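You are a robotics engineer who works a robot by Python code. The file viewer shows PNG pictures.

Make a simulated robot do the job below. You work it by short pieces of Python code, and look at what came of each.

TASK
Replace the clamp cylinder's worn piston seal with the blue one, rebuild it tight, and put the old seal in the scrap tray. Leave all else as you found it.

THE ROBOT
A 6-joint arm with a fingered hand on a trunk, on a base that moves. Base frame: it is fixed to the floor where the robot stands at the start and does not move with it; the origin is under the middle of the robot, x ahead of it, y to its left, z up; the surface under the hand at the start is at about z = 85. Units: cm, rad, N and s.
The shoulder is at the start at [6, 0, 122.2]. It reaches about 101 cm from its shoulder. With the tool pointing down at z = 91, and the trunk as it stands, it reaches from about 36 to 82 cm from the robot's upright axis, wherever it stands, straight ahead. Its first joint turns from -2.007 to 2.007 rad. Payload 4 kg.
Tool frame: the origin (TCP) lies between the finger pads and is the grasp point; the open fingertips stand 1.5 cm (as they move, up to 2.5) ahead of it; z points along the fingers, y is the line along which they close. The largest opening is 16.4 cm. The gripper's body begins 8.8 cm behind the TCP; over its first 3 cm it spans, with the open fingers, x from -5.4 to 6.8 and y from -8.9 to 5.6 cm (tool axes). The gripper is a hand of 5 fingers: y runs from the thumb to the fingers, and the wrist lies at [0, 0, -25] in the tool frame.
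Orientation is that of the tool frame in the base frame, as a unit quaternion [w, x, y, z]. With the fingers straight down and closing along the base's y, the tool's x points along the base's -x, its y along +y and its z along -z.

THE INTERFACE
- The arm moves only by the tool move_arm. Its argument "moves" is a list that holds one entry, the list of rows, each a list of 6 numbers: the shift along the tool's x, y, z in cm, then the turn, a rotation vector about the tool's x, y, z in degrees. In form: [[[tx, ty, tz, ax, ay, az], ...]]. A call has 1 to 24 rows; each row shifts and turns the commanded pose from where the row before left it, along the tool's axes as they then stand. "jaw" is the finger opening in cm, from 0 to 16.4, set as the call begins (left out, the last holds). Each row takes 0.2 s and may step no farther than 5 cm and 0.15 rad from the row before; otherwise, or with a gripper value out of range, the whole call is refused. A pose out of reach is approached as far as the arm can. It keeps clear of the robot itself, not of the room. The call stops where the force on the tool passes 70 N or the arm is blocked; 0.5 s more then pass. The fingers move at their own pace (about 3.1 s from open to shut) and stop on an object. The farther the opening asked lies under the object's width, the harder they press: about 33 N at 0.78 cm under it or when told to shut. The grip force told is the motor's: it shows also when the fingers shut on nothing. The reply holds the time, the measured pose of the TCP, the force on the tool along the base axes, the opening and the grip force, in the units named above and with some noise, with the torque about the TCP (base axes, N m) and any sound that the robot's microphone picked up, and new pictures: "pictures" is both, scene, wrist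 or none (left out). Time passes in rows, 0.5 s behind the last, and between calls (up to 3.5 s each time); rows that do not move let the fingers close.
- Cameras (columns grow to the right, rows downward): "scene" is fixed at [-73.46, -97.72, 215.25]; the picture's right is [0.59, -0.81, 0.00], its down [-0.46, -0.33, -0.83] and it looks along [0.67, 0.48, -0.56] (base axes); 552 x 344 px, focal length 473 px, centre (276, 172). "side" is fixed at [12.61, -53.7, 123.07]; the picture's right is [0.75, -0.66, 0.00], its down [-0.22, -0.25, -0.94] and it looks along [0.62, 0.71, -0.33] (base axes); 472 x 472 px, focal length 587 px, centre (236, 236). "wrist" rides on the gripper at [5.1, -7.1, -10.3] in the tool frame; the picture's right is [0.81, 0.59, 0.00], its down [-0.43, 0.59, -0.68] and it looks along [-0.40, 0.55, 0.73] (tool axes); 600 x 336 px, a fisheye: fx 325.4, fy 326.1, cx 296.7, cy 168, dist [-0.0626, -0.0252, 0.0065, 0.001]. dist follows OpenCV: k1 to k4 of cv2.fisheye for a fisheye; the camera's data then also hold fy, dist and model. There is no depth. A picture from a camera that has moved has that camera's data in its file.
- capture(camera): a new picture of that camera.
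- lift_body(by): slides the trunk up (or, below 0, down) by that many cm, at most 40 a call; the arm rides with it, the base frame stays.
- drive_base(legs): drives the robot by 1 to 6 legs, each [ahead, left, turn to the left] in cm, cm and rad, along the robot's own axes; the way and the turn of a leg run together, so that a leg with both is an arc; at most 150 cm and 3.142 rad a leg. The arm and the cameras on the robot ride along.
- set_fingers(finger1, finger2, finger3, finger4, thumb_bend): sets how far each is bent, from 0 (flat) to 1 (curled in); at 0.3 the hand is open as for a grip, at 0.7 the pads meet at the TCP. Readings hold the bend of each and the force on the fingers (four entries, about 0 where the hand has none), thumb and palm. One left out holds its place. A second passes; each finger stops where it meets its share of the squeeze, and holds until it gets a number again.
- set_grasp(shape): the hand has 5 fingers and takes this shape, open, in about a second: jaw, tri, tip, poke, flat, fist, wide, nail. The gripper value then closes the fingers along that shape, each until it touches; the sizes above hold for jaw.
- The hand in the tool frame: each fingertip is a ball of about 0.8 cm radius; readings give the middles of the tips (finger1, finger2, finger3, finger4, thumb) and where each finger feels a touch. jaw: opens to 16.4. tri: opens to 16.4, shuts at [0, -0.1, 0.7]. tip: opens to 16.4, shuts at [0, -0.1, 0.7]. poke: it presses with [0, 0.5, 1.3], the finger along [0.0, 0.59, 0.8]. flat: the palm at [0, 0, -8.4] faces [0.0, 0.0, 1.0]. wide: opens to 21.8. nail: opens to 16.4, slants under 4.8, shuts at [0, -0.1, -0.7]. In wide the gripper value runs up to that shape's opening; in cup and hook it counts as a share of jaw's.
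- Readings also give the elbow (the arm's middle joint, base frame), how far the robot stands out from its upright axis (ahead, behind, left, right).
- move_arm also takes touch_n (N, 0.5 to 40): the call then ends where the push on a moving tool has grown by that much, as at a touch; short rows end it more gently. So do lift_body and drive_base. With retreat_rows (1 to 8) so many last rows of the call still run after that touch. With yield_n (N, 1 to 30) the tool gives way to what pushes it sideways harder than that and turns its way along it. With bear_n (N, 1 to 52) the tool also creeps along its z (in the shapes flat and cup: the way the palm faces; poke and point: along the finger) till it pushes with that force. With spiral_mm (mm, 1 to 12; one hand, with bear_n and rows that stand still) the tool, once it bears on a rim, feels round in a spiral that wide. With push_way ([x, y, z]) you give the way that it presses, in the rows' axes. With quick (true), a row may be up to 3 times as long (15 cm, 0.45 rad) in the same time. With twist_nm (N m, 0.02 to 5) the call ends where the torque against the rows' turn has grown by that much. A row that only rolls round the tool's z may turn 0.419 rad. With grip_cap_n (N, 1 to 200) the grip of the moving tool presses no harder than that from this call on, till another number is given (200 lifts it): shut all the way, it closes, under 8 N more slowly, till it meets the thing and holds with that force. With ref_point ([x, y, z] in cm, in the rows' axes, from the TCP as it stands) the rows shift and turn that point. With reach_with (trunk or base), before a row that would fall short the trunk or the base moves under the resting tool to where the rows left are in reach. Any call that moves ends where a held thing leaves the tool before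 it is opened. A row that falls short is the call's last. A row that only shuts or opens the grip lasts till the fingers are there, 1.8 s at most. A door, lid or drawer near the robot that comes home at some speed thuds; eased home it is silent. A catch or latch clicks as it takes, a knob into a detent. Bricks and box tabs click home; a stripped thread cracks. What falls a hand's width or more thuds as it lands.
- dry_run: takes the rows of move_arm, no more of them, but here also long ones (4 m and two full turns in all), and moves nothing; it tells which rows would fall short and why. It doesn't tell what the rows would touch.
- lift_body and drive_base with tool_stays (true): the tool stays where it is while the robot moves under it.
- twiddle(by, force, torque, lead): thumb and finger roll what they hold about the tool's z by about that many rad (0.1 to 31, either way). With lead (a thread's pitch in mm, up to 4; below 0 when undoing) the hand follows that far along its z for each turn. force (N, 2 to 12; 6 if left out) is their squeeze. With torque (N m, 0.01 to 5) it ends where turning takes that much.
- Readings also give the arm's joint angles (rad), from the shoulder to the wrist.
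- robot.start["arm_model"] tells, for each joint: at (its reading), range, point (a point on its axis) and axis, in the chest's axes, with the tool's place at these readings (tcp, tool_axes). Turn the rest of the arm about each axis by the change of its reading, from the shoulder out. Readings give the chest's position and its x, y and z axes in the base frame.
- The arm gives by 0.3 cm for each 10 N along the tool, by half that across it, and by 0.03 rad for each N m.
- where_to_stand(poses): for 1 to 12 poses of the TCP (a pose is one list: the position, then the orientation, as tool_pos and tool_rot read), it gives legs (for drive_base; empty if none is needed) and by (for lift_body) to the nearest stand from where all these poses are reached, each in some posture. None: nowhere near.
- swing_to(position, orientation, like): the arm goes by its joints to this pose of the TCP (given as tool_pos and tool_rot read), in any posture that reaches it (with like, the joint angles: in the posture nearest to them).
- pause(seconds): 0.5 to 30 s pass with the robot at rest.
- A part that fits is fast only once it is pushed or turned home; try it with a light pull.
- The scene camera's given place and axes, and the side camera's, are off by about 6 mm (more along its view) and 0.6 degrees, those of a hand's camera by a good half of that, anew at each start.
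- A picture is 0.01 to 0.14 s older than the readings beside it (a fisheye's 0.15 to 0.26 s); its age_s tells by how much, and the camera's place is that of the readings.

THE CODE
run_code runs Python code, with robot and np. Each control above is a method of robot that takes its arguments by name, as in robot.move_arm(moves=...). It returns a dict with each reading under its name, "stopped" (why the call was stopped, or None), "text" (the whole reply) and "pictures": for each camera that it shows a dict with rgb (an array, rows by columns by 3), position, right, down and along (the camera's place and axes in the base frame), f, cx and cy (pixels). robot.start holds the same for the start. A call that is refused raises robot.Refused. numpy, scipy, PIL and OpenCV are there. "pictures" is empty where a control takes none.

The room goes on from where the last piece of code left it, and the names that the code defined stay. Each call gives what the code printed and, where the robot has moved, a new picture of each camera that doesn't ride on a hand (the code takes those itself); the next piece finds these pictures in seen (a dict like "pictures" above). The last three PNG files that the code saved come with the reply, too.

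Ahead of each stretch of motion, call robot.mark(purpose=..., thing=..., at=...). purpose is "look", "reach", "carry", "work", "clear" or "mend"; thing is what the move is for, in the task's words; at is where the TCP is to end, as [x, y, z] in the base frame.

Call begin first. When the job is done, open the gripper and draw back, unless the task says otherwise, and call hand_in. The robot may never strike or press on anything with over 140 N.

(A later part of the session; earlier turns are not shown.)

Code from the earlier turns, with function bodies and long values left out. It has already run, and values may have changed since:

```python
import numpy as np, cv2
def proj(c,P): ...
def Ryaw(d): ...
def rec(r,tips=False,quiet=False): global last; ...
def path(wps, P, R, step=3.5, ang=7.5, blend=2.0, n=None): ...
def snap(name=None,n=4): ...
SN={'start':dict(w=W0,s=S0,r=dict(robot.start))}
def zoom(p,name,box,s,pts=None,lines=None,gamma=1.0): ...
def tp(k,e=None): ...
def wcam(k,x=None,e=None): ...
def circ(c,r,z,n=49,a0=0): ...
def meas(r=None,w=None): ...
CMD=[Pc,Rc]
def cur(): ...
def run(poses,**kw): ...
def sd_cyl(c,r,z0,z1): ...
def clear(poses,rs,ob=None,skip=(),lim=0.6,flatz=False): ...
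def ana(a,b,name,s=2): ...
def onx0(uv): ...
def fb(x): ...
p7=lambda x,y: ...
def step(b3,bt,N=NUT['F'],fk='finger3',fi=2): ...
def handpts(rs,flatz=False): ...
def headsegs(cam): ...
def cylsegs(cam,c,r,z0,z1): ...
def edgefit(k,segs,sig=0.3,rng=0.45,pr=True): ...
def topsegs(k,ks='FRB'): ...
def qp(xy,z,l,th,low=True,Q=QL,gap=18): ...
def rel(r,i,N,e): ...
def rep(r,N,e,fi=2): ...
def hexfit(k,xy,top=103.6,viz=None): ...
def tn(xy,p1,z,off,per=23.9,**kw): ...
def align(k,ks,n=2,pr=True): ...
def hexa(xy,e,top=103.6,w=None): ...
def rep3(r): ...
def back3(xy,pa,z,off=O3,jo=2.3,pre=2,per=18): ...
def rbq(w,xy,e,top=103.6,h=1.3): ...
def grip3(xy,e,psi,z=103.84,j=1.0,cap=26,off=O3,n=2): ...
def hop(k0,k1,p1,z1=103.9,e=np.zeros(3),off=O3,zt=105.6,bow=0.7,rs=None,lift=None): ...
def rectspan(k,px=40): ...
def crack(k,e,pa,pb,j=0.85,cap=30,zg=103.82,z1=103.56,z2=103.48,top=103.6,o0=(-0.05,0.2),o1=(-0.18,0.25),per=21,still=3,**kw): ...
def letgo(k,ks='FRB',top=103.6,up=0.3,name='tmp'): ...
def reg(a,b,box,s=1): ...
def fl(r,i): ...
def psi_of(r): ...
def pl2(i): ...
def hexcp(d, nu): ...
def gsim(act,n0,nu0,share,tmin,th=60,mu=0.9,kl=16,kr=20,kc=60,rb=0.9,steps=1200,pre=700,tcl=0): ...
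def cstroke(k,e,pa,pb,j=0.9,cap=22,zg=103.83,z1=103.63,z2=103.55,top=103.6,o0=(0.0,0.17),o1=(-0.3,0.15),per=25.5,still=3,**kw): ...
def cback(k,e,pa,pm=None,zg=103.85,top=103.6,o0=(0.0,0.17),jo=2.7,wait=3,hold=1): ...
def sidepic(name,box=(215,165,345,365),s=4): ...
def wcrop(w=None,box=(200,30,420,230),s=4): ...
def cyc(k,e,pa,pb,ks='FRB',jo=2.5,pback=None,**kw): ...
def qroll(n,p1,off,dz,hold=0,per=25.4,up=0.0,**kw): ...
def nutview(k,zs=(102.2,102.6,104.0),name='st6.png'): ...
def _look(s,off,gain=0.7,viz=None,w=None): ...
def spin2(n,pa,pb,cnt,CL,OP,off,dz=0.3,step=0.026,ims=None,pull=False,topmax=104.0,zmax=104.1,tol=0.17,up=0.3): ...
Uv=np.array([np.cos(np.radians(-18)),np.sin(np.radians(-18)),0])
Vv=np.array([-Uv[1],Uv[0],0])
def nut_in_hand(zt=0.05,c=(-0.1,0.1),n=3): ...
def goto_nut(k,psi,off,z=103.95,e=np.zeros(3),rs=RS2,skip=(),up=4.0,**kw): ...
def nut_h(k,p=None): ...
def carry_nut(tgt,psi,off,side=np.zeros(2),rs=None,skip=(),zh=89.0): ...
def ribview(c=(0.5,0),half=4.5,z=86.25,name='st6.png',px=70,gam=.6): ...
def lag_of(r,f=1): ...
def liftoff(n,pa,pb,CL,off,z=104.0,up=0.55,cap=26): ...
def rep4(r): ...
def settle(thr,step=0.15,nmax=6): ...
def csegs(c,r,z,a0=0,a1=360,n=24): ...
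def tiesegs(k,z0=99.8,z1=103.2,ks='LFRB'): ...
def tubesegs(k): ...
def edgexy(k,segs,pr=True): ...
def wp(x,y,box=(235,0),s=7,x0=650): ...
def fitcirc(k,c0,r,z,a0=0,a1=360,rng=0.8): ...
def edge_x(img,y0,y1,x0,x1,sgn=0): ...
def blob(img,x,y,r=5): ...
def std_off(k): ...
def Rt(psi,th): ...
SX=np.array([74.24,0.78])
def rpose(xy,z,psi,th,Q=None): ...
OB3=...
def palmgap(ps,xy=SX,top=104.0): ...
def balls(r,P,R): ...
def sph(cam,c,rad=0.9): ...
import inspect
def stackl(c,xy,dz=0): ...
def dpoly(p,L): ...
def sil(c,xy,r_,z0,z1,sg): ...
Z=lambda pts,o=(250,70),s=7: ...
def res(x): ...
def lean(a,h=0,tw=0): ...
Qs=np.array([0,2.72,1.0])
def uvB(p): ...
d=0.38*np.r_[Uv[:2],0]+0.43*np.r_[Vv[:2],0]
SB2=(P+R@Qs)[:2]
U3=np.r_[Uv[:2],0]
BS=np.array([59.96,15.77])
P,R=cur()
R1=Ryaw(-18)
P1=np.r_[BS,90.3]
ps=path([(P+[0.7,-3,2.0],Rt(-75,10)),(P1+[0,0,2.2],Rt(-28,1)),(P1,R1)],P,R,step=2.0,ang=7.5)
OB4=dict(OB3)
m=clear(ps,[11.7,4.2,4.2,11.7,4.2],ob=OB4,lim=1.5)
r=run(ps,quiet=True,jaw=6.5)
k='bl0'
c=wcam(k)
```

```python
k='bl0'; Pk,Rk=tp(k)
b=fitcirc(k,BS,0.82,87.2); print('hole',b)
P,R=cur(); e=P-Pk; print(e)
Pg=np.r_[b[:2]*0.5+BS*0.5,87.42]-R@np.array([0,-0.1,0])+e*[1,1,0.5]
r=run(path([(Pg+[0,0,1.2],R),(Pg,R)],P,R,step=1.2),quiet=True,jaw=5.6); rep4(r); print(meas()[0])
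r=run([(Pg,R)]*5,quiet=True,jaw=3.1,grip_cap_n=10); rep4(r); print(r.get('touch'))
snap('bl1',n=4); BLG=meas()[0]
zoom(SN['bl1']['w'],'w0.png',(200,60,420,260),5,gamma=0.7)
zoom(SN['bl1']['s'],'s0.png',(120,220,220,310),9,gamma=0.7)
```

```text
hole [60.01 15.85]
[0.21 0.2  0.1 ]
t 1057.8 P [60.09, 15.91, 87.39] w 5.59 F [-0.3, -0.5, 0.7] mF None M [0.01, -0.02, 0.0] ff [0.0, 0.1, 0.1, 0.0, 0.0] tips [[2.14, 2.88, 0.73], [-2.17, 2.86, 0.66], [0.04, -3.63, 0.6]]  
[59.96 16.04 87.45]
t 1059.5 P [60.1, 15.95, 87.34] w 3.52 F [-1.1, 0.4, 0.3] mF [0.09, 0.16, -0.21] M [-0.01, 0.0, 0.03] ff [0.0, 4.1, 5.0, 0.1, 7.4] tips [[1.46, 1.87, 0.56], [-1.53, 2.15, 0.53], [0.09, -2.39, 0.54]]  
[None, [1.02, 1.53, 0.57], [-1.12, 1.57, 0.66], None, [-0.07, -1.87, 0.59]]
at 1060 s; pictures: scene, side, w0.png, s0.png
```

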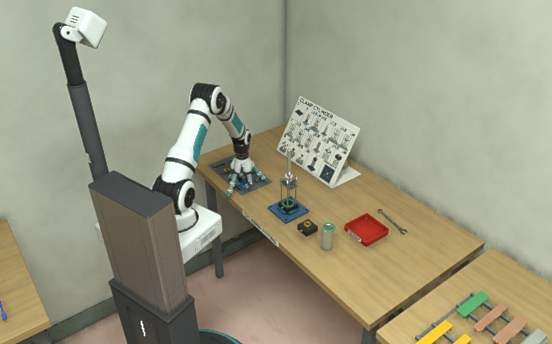

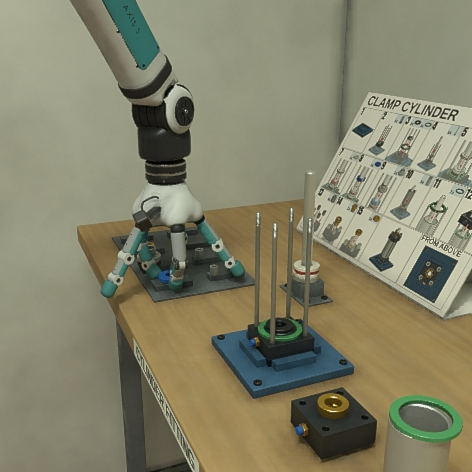

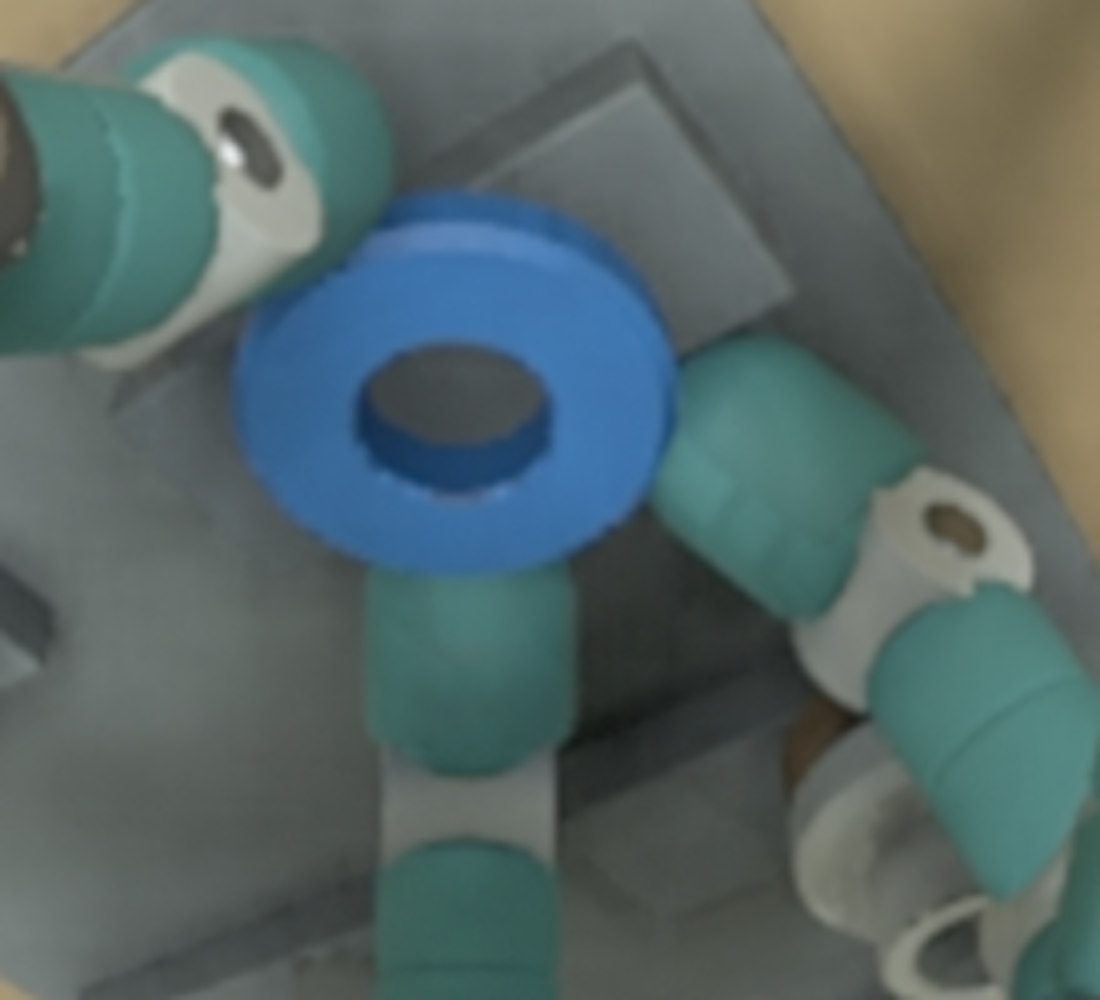

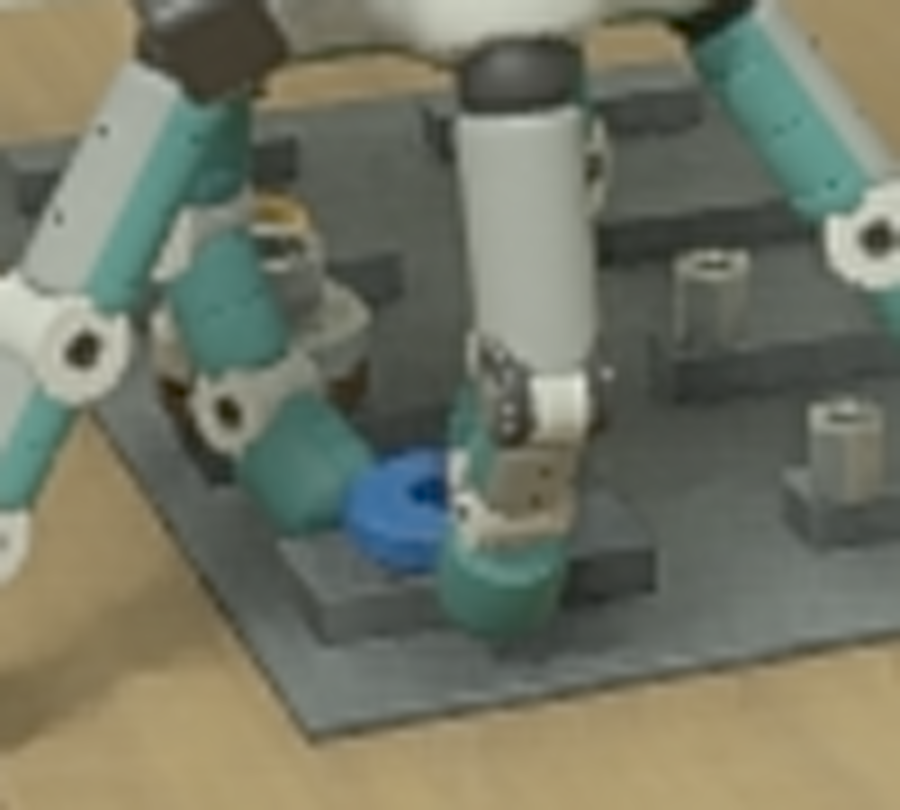

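```python
P,R=cur(); R1=Ryaw(-100); P1=np.r_[SX+[0.15,0.05],107.3]
ps=path([(P+[0,0,2.5],R),(np.r_[62.5,13.5,102],Ryaw(-45)),(np.r_[69,6,108.5],Ryaw(-85)),(P1+[0,0,1.2],R1),(P1,R1)],P,R,step=2.6,ang=7.5,blend=2.5)
OB5={k:v for k,v in OB4.items() if k not in('blue','hub')}
print(len(ps)); m=clear(ps[2:],[11.7,2.5,2.5,11.7,2.5],ob=OB5,lim=2.5); assert m>0.8
robot.mark(purpose='carry',thing='blue piston seal',at=[float(SX[0]),float(SX[1]),96.5])
r=run(ps,quiet=True); rep4(r); print(CMD[0],meas()[0])
snap('bl2',n=10); k='bl2'; c=wcam(k)
zoom(SN[k]['w'],'w0.png',(220,0,400,220),7,gamma=0.8)
zoom(SN[k]['s'],'s0.png',(270,130,350,210),14,gamma=0.8)
```

```text
16
{'rod': (2.15, 'T.3', 13)}
t 1063.2 P [74.17, 0.7, 107.31] w 3.42 F [0.4, -0.3, 0.0] mF None M [-0.01, 0.02, 0.03] ff [0.0, 4.7, 6.0, 0.0, 8.0] tips [[1.41, 1.9, 0.56], [-1.53, 2.15, 0.53], [0.09, -2.39, 0.54]]  
[ 74.39   0.83 107.3 ] [ 74.18   0.76 107.3 ]
at 1063 s; pictures: scene, side, w0.png, s0.png
```

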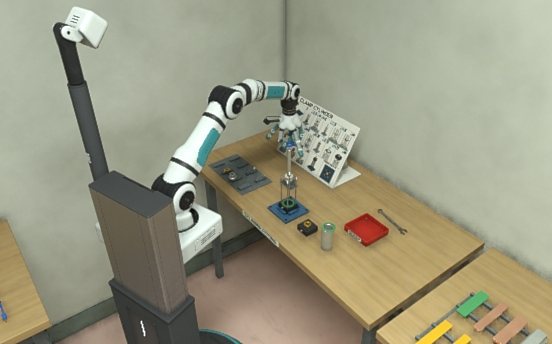

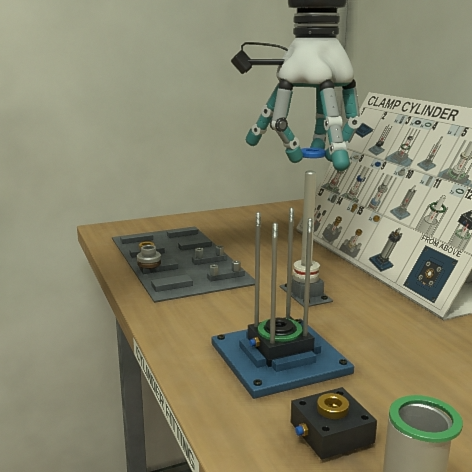

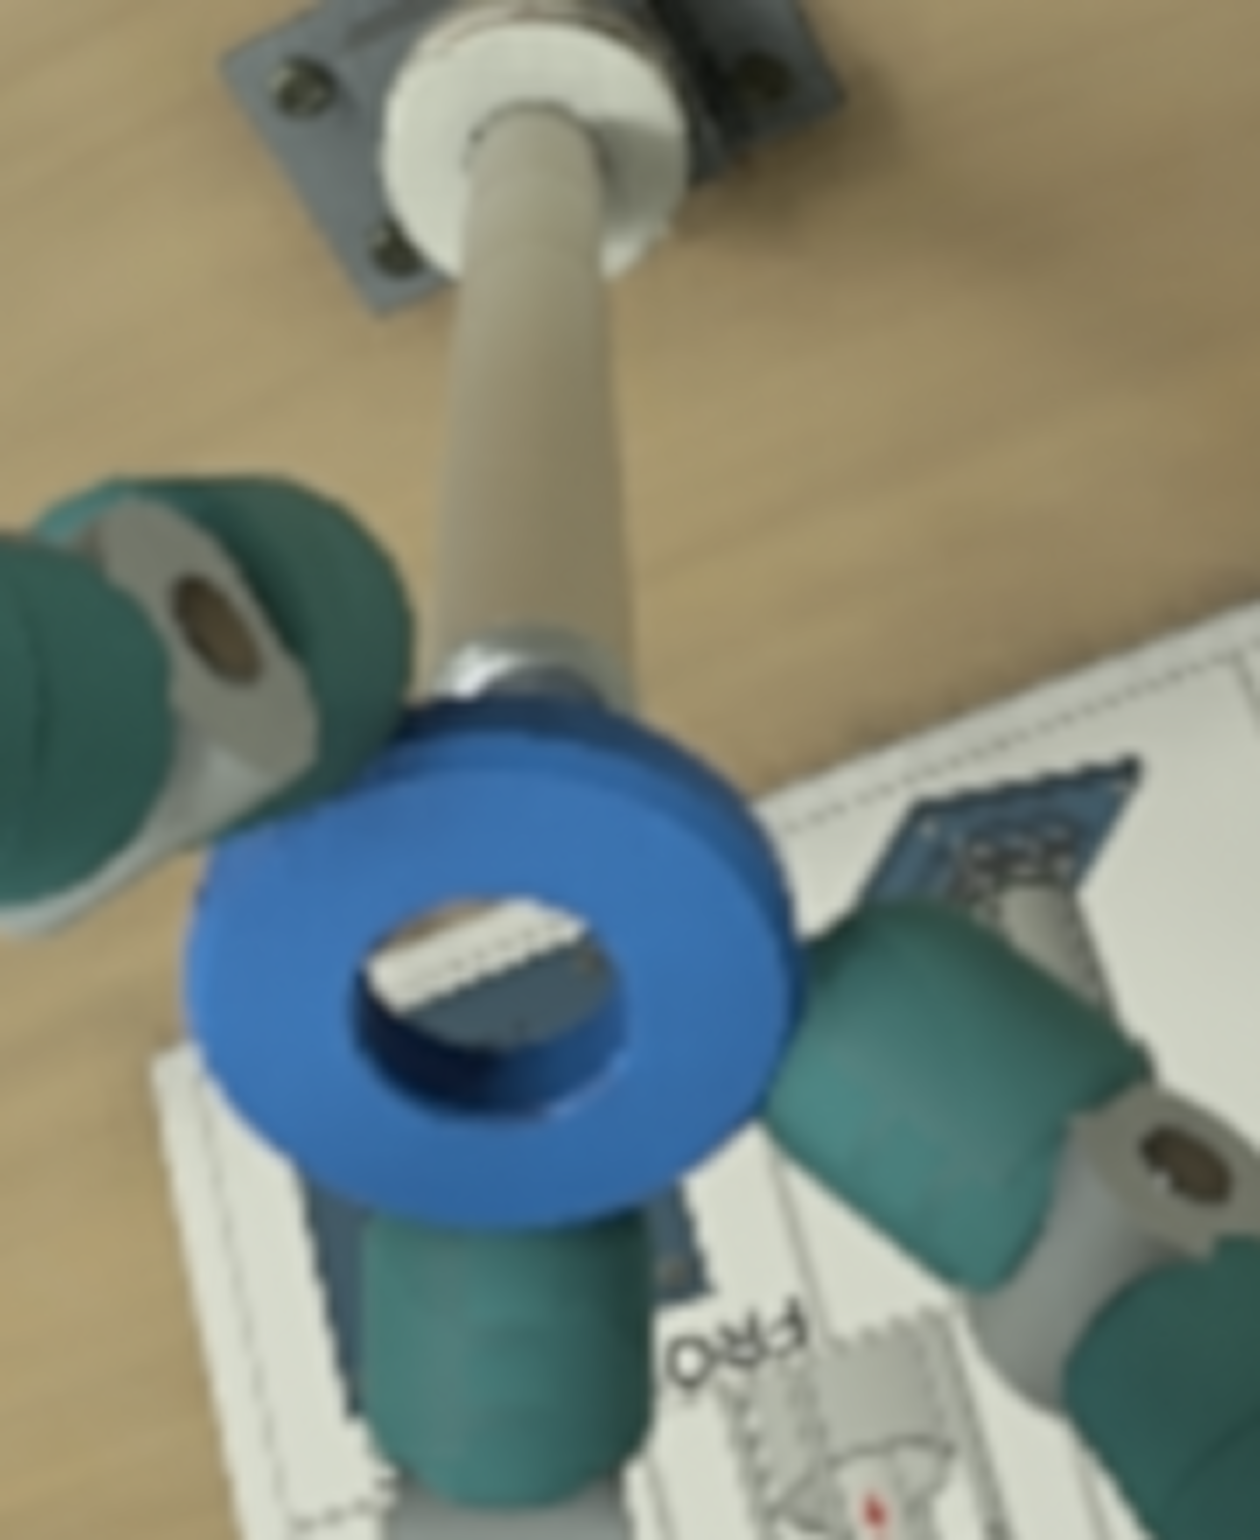

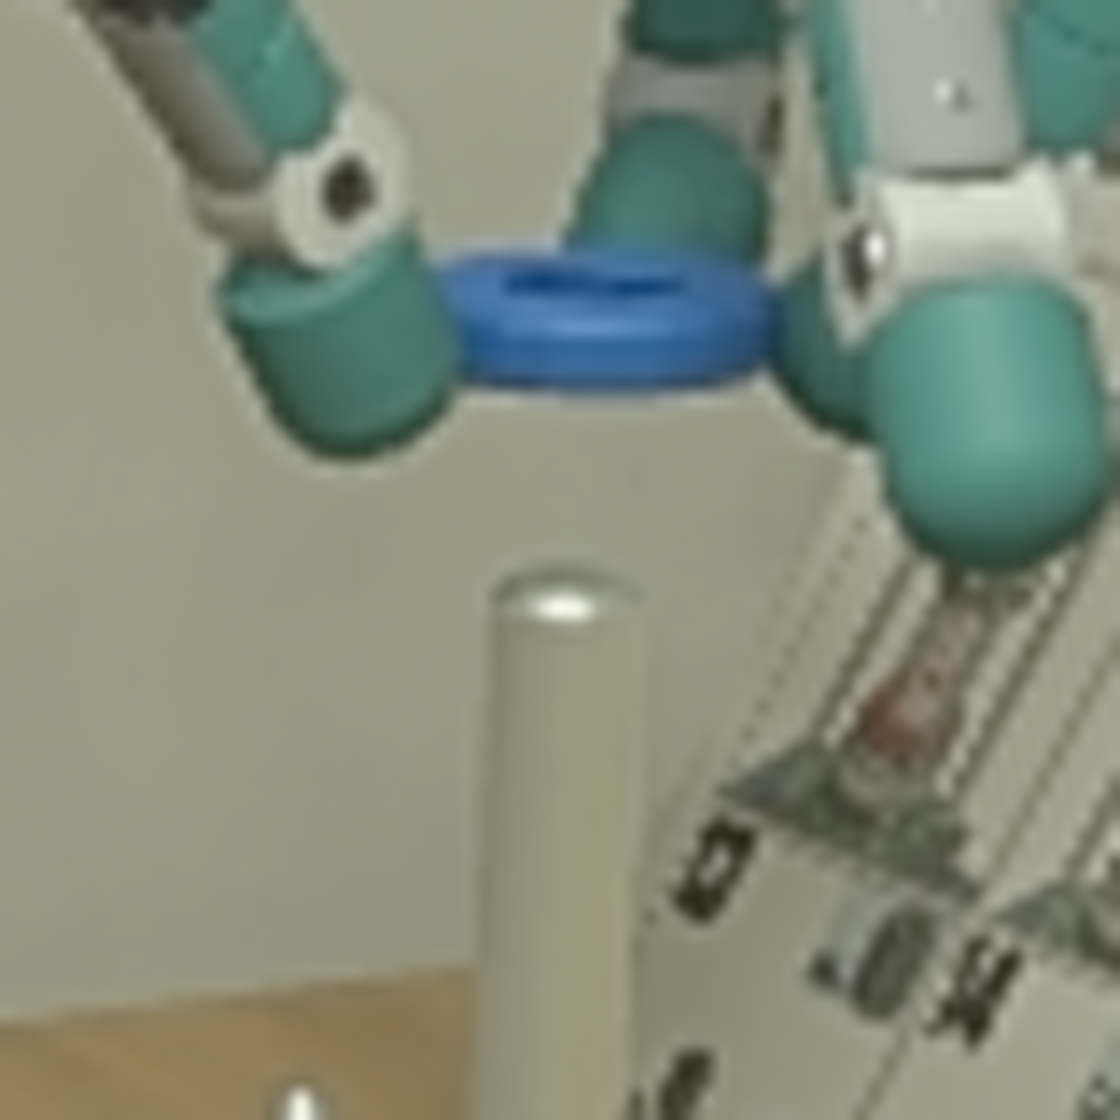

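```python
P,R=cur(); P1=P+[0.07,0.3,-1.7]
r=run(path([(P1,R)],P,R,n=4)+[(P1,R)],quiet=True); rep4(r); print(CMD[0],meas()[0])
snap('bl3',n=10); k='bl3'; c=wcam(k)
zoom(SN[k]['w'],'w0.png',(220,0,400,220),7,gamma=0.8)
zoom(SN[k]['s'],'s0.png',(270,130,350,210),14,gamma=0.8)
```

```text
t 1064.2 P [74.36, 1.04, 105.39] w 3.42 F [-0.4, -0.2, 0.1] mF None M [-0.01, 0.01, 0.01] ff [0.1, 4.7, 6.1, 0.0, 8.2] tips [[1.41, 1.9, 0.56], [-1.53, 2.15, 0.53], [0.09, -2.39, 0.54]]  
[ 74.46   1.13 105.6 ] [ 74.38   1.12 105.51]
at 1064 s; pictures: scene, side, w0.png, s0.png
```

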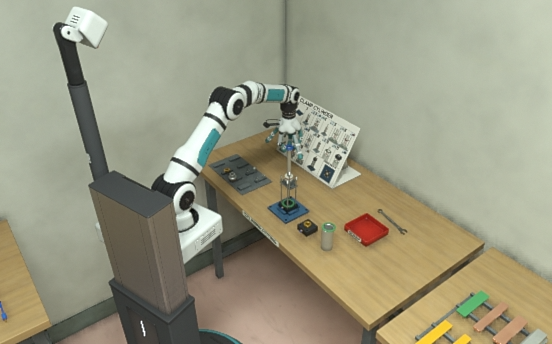

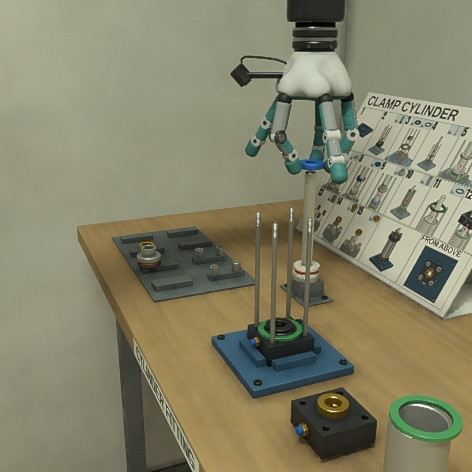

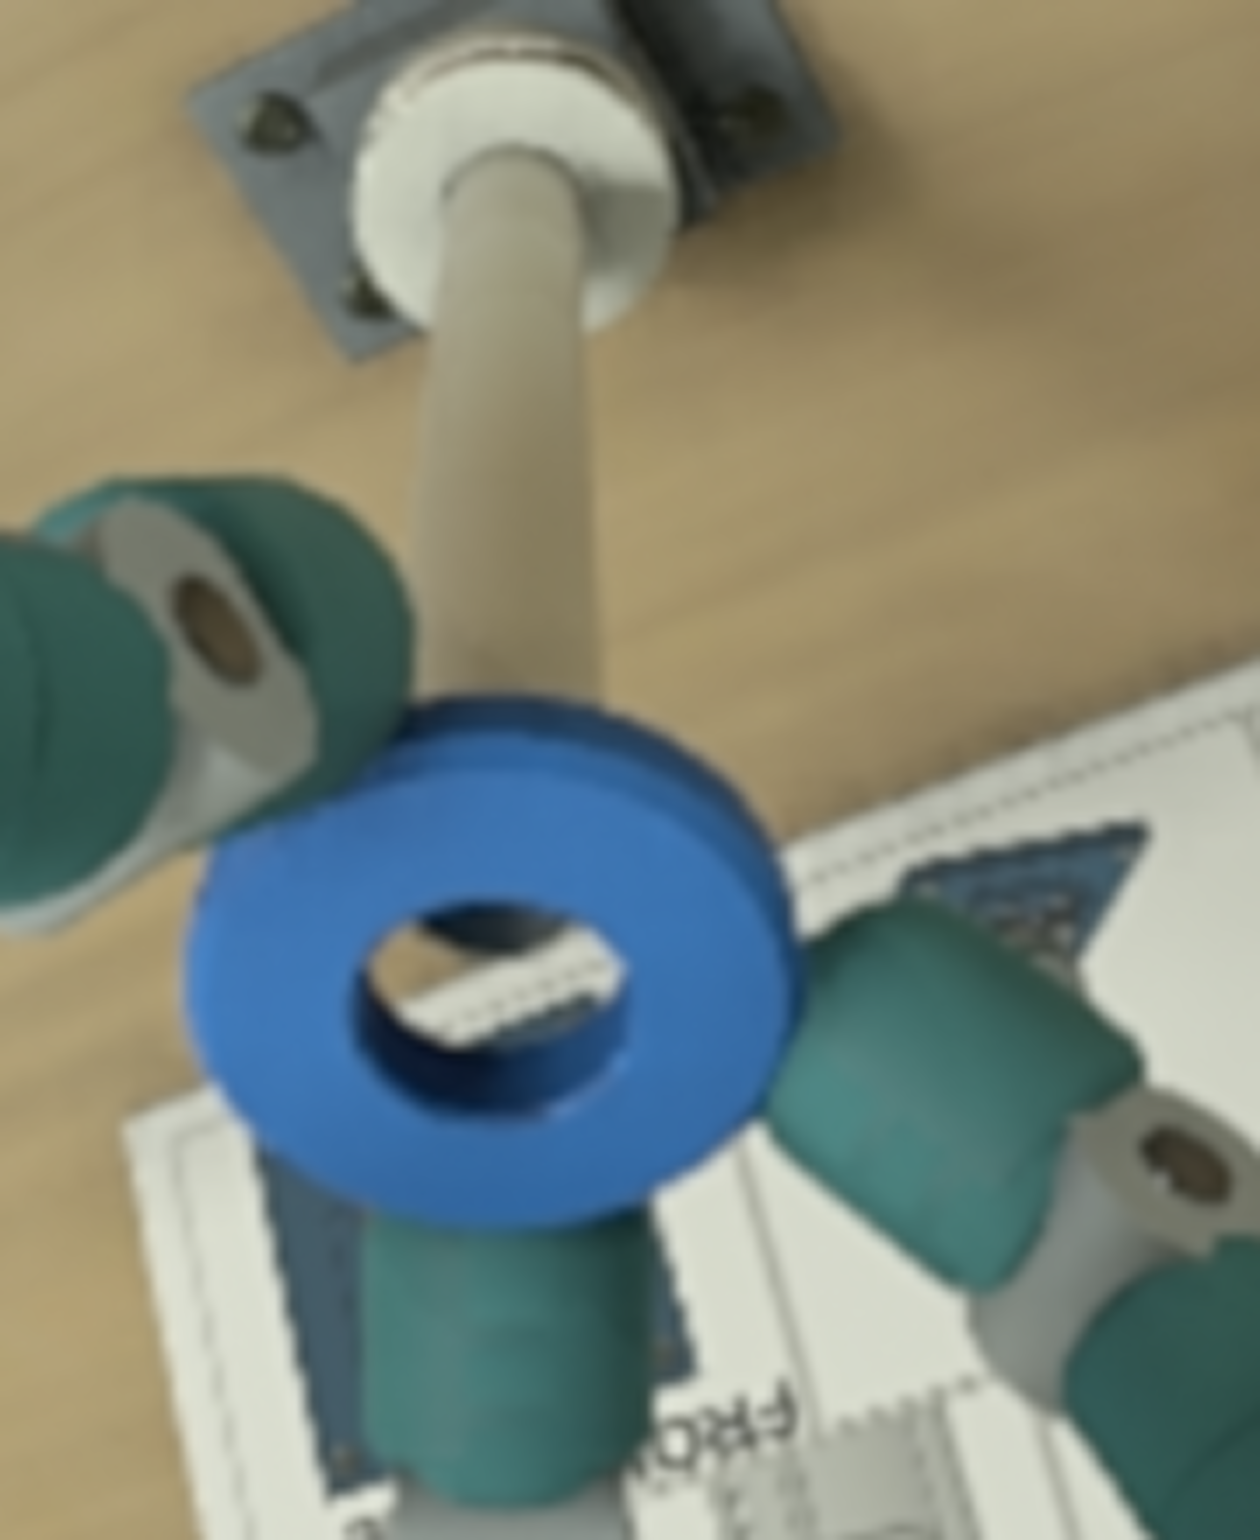

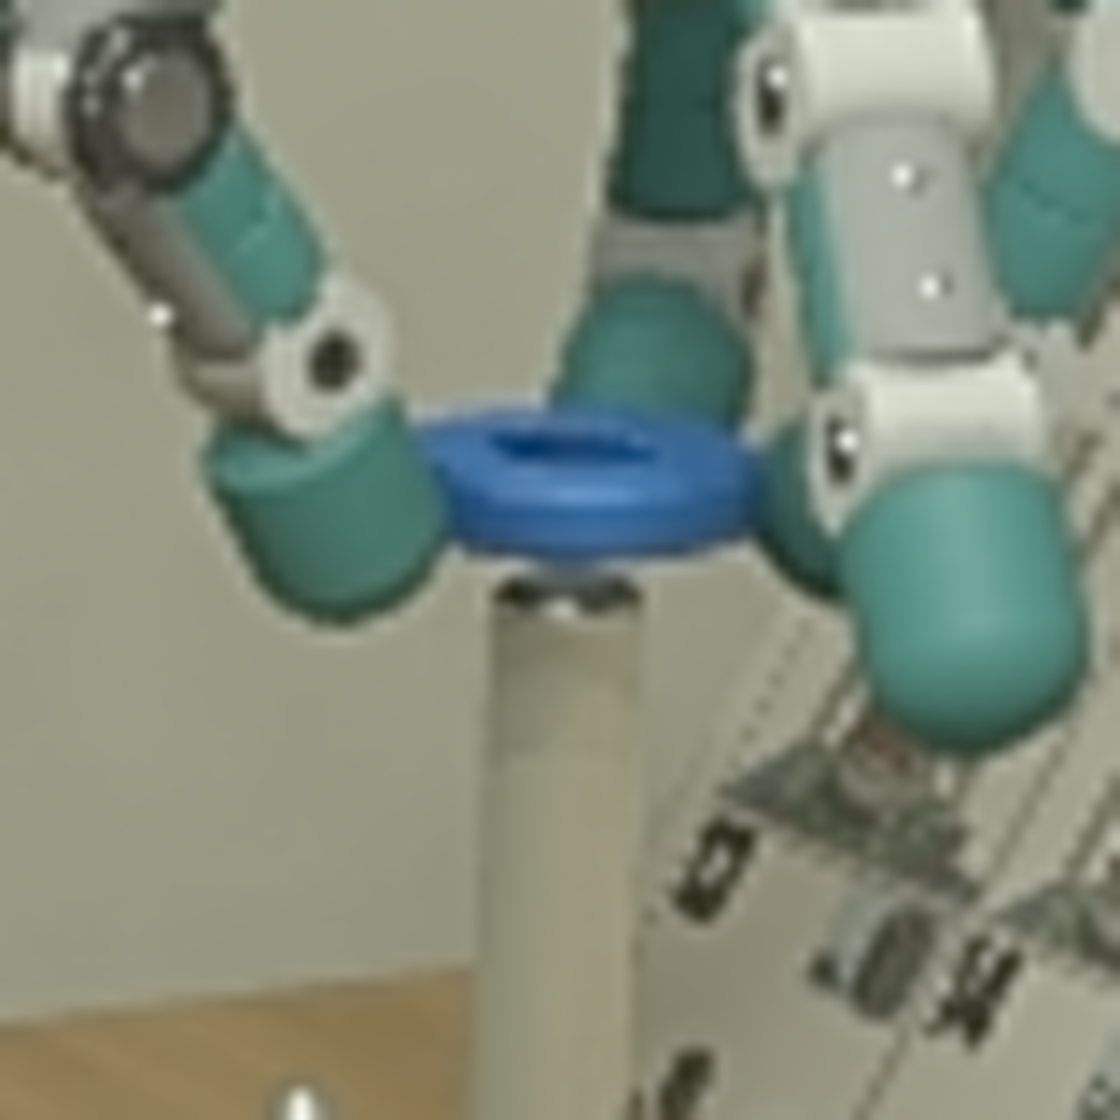

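```python
P,R=cur(); P=P+[0.03,0.03,0]
zs=[105.35,105.1,104.85,104.6,104.3,104.0,103.5]+list(np.arange(103.0,96.4,-0.5))+[96.35]
r=run([(np.r_[P[:2],z],R) for z in zs],quiet=True,touch_n=3.0); rep4(r); print(CMD[0],meas()[0],r['finger forces'])
snap('bl4',n=6); k='bl4'; c=wcam(k)
zoom(SN[k]['w'],'w0.png',(220,40,400,300),5,gamma=0.8)
zoom(SN[k]['s'],'s0.png',(260,140,360,310),7,gamma=0.8)
```

```text
t 1069.1 P [74.28, 0.98, 96.27] w 3.44 F [-0.4, -1.1, -0.2] mF None M [-0.03, 0.0, 0.01] ff [0.1, 4.7, 6.4, 0.1, 8.5] tips [[1.42, 1.89, 0.68], [-1.53, 2.15, 0.53], [0.09, -2.39, 0.54]]  
[74.49  1.16 96.35] [74.38  0.98 96.32] [0.1, 4.7, 6.4, 0.1, 8.5, 0.1]
at 1069 s; pictures: scene, side, w0.png, s0.png
```

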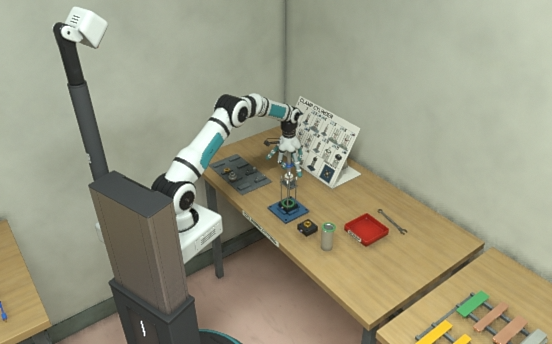

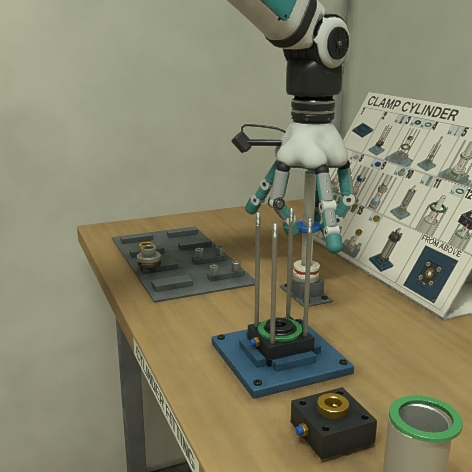

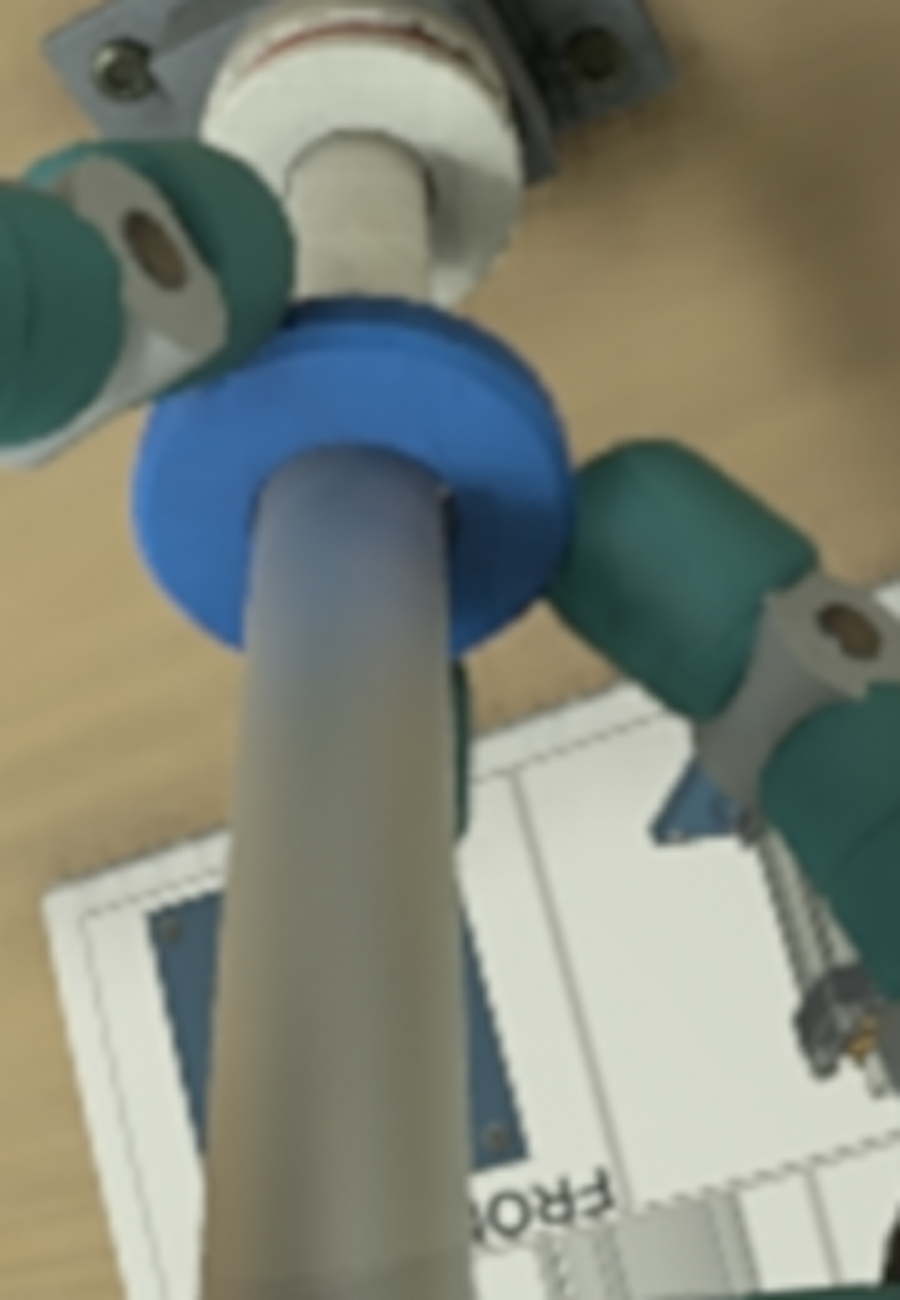

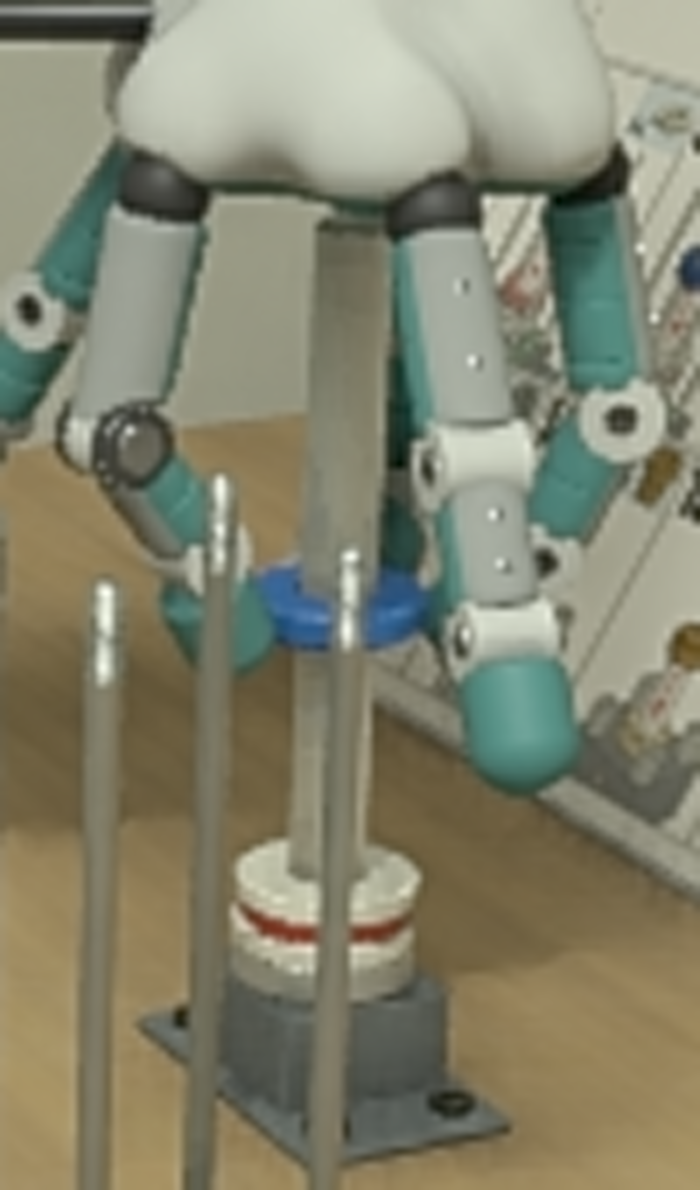

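```python
P,R=cur(); RODXY=P[:2].copy()
robot.mark(purpose='clear',thing='blue piston seal',at=[float(P[0]),float(P[1]),107.5])
r=run([(P,R)]*4,quiet=True,jaw=5.6); rep4(r)
snap('bl5',n=6); k='bl5'
zoom(SN[k]['w'],'w0.png',(220,20,400,200),5,gamma=0.8)
zoom(SN[k]['s'],'s0.png',(270,220,350,310),10,gamma=0.8)
```

```text
t 1071.3 P [74.3, 1.0, 96.29] w 5.55 F [0.2, -1.0, -0.2] mF [-0.18, -0.22, 0.12] M [-0.01, 0.01, -0.02] ff [0.0, 0.1, 0.0, 0.0, 0.0] tips [[2.07, 2.9, 0.66], [-2.13, 2.96, 0.64], [-0.08, -3.6, 0.63]]
at 1071 s; pictures: scene, side, w0.png, s0.png
```

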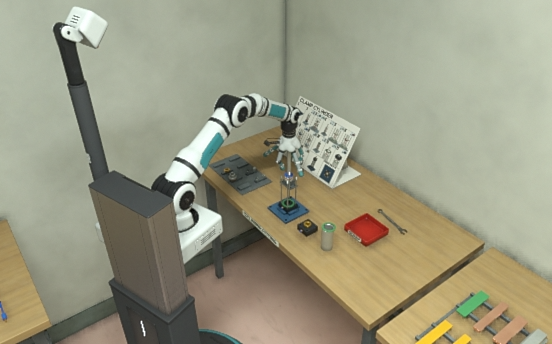

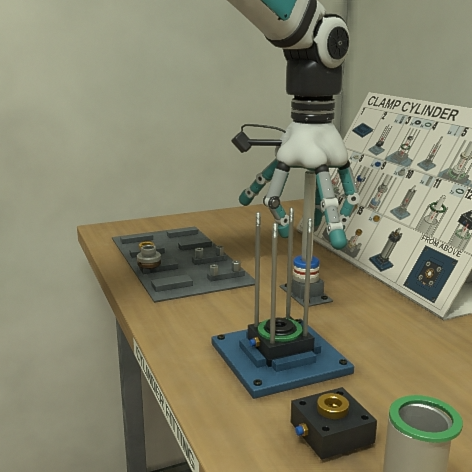

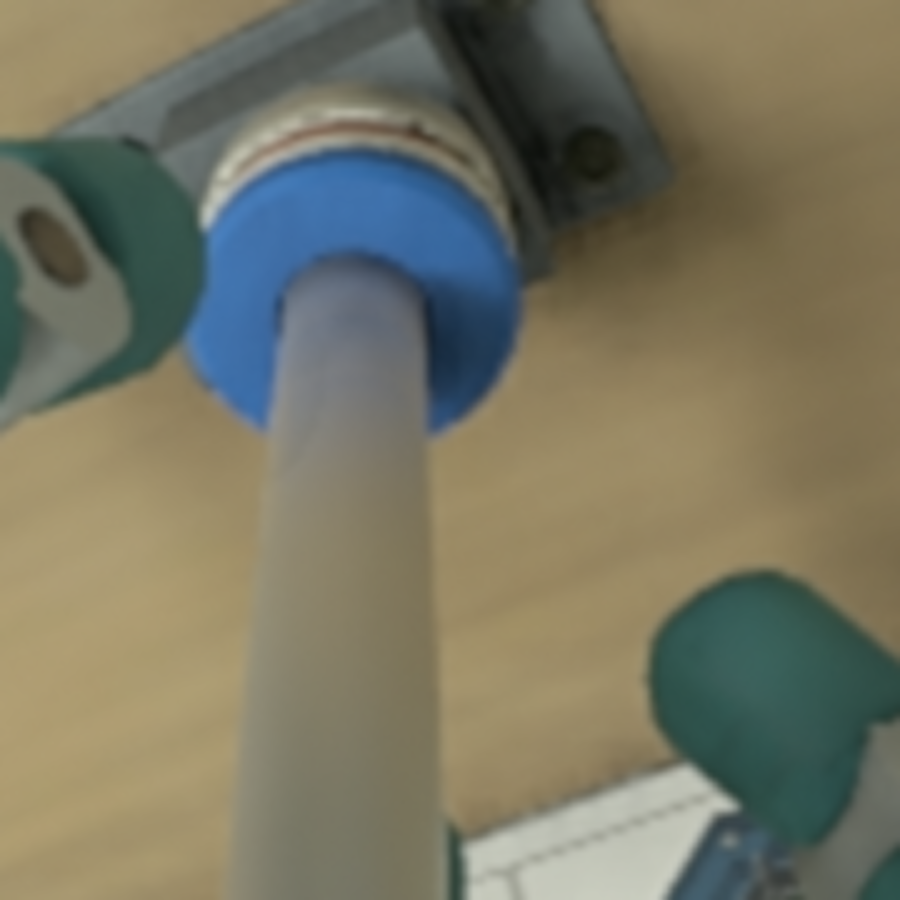

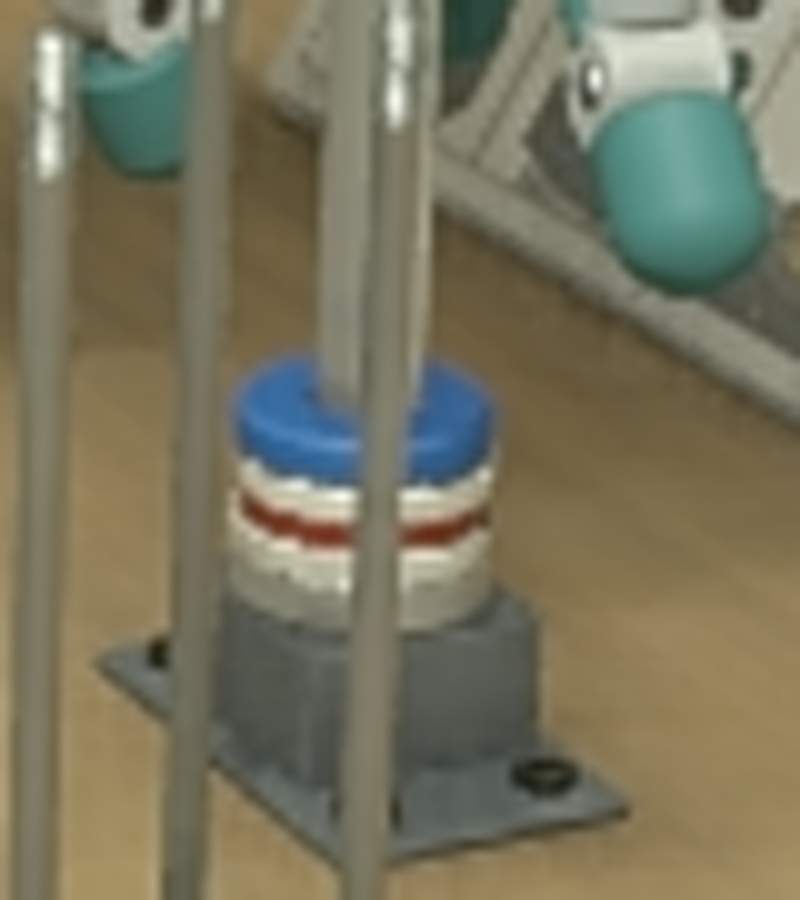

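```python
P,R=cur(); FB=np.array([61.2,23.5]); P1=np.r_[FB+[0.15,0.15],91.6]
ps=path([(np.r_[P[:2],107.2],R),(np.r_[69,10,107],R),(P1+[0.6,-1,4],R),(P1,R)],P,R,step=3.0,blend=1.5)
print(len(ps)); m=clear(ps,[11.7,3.6,3.6,11.7,3.6],ob=OB5,lim=2); assert m>0.25
robot.mark(purpose='reach',thing='piston follower',at=[61.2,23.5,88.25])
r=run(ps,quiet=True); rep4(r); print(CMD[0],meas()[0])
snap('fl0',n=6); k='fl0'; c=wcam(k)
b=fitcirc(k,FB,0.85,89.25); b2=fitcirc(k,FB,1.2,89.25); print(b,b2)
zoom(SN[k]['w'],'w0.png',(200,30,420,250),6,lines=[proj(c,circ(b,0.85,89.25)),proj(c,circ(b,1.95,87.85)),proj(c,circ(b,1.95,87.17)),proj(c,circ(b,1.9,86.3))],gamma=0.7)
```

```text
16
{'table': (-17.89, '2.0', 15)}
Traceback (most recent call last):
  File "code280", line 3, in <module>
    print(len(ps)); m=clear(ps,[11.7,3.6,3.6,11.7,3.6],ob=OB5,lim=2); assert m>0.25
                                                                             ^^^^^^
AssertionError
at 1071 s; pictures: none, as the robot has not moved
```

```python
FB=np.array([4.9,-9.4]); FOL=np.array([61.2,23.5])
m=clear(ps,[11.7,3.6,3.6,11.7,3.6],ob=OB5,lim=2); assert m>0.25
robot.mark(purpose='reach',thing='piston follower',at=[61.2,23.5,88.25])
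r=run(ps,quiet=True); rep4(r); print(CMD[0],meas()[0])
snap('fl0',n=6); k='fl0'; c=wcam(k)
b=fitcirc(k,FOL,0.85,89.25); b2=fitcirc(k,FOL,1.2,89.25); print(b,b2)
zoom(SN[k]['w'],'w0.png',(200,30,420,250),6,lines=[proj(c,circ(b,0.85,89.25)),proj(c,circ(b,1.95,87.85)),proj(c,circ(b,1.95,87.17)),proj(c,circ(b,1.9,86.3))],gamma=0.7)
```

```text
{'rod': (1.44, '3.3', 4), 'pair': (1.24, '3.3', 15)}
t 1075.0 P [60.94, 23.55, 91.53] w 5.55 F [-1.0, 0.3, 0.4] mF None M [-0.01, 0.02, -0.04] ff [0.1, 0.0, 0.0, 0.0, 0.0] tips [[2.07, 2.9, 0.66], [-2.13, 2.96, 0.64], [-0.08, -3.6, 0.63]]  
[61.35 23.65 91.6 ] [61.04 23.69 91.31]
[61.08 23.69] [61.1  23.68]
at 1075 s; pictures: scene, side, w0.png
```

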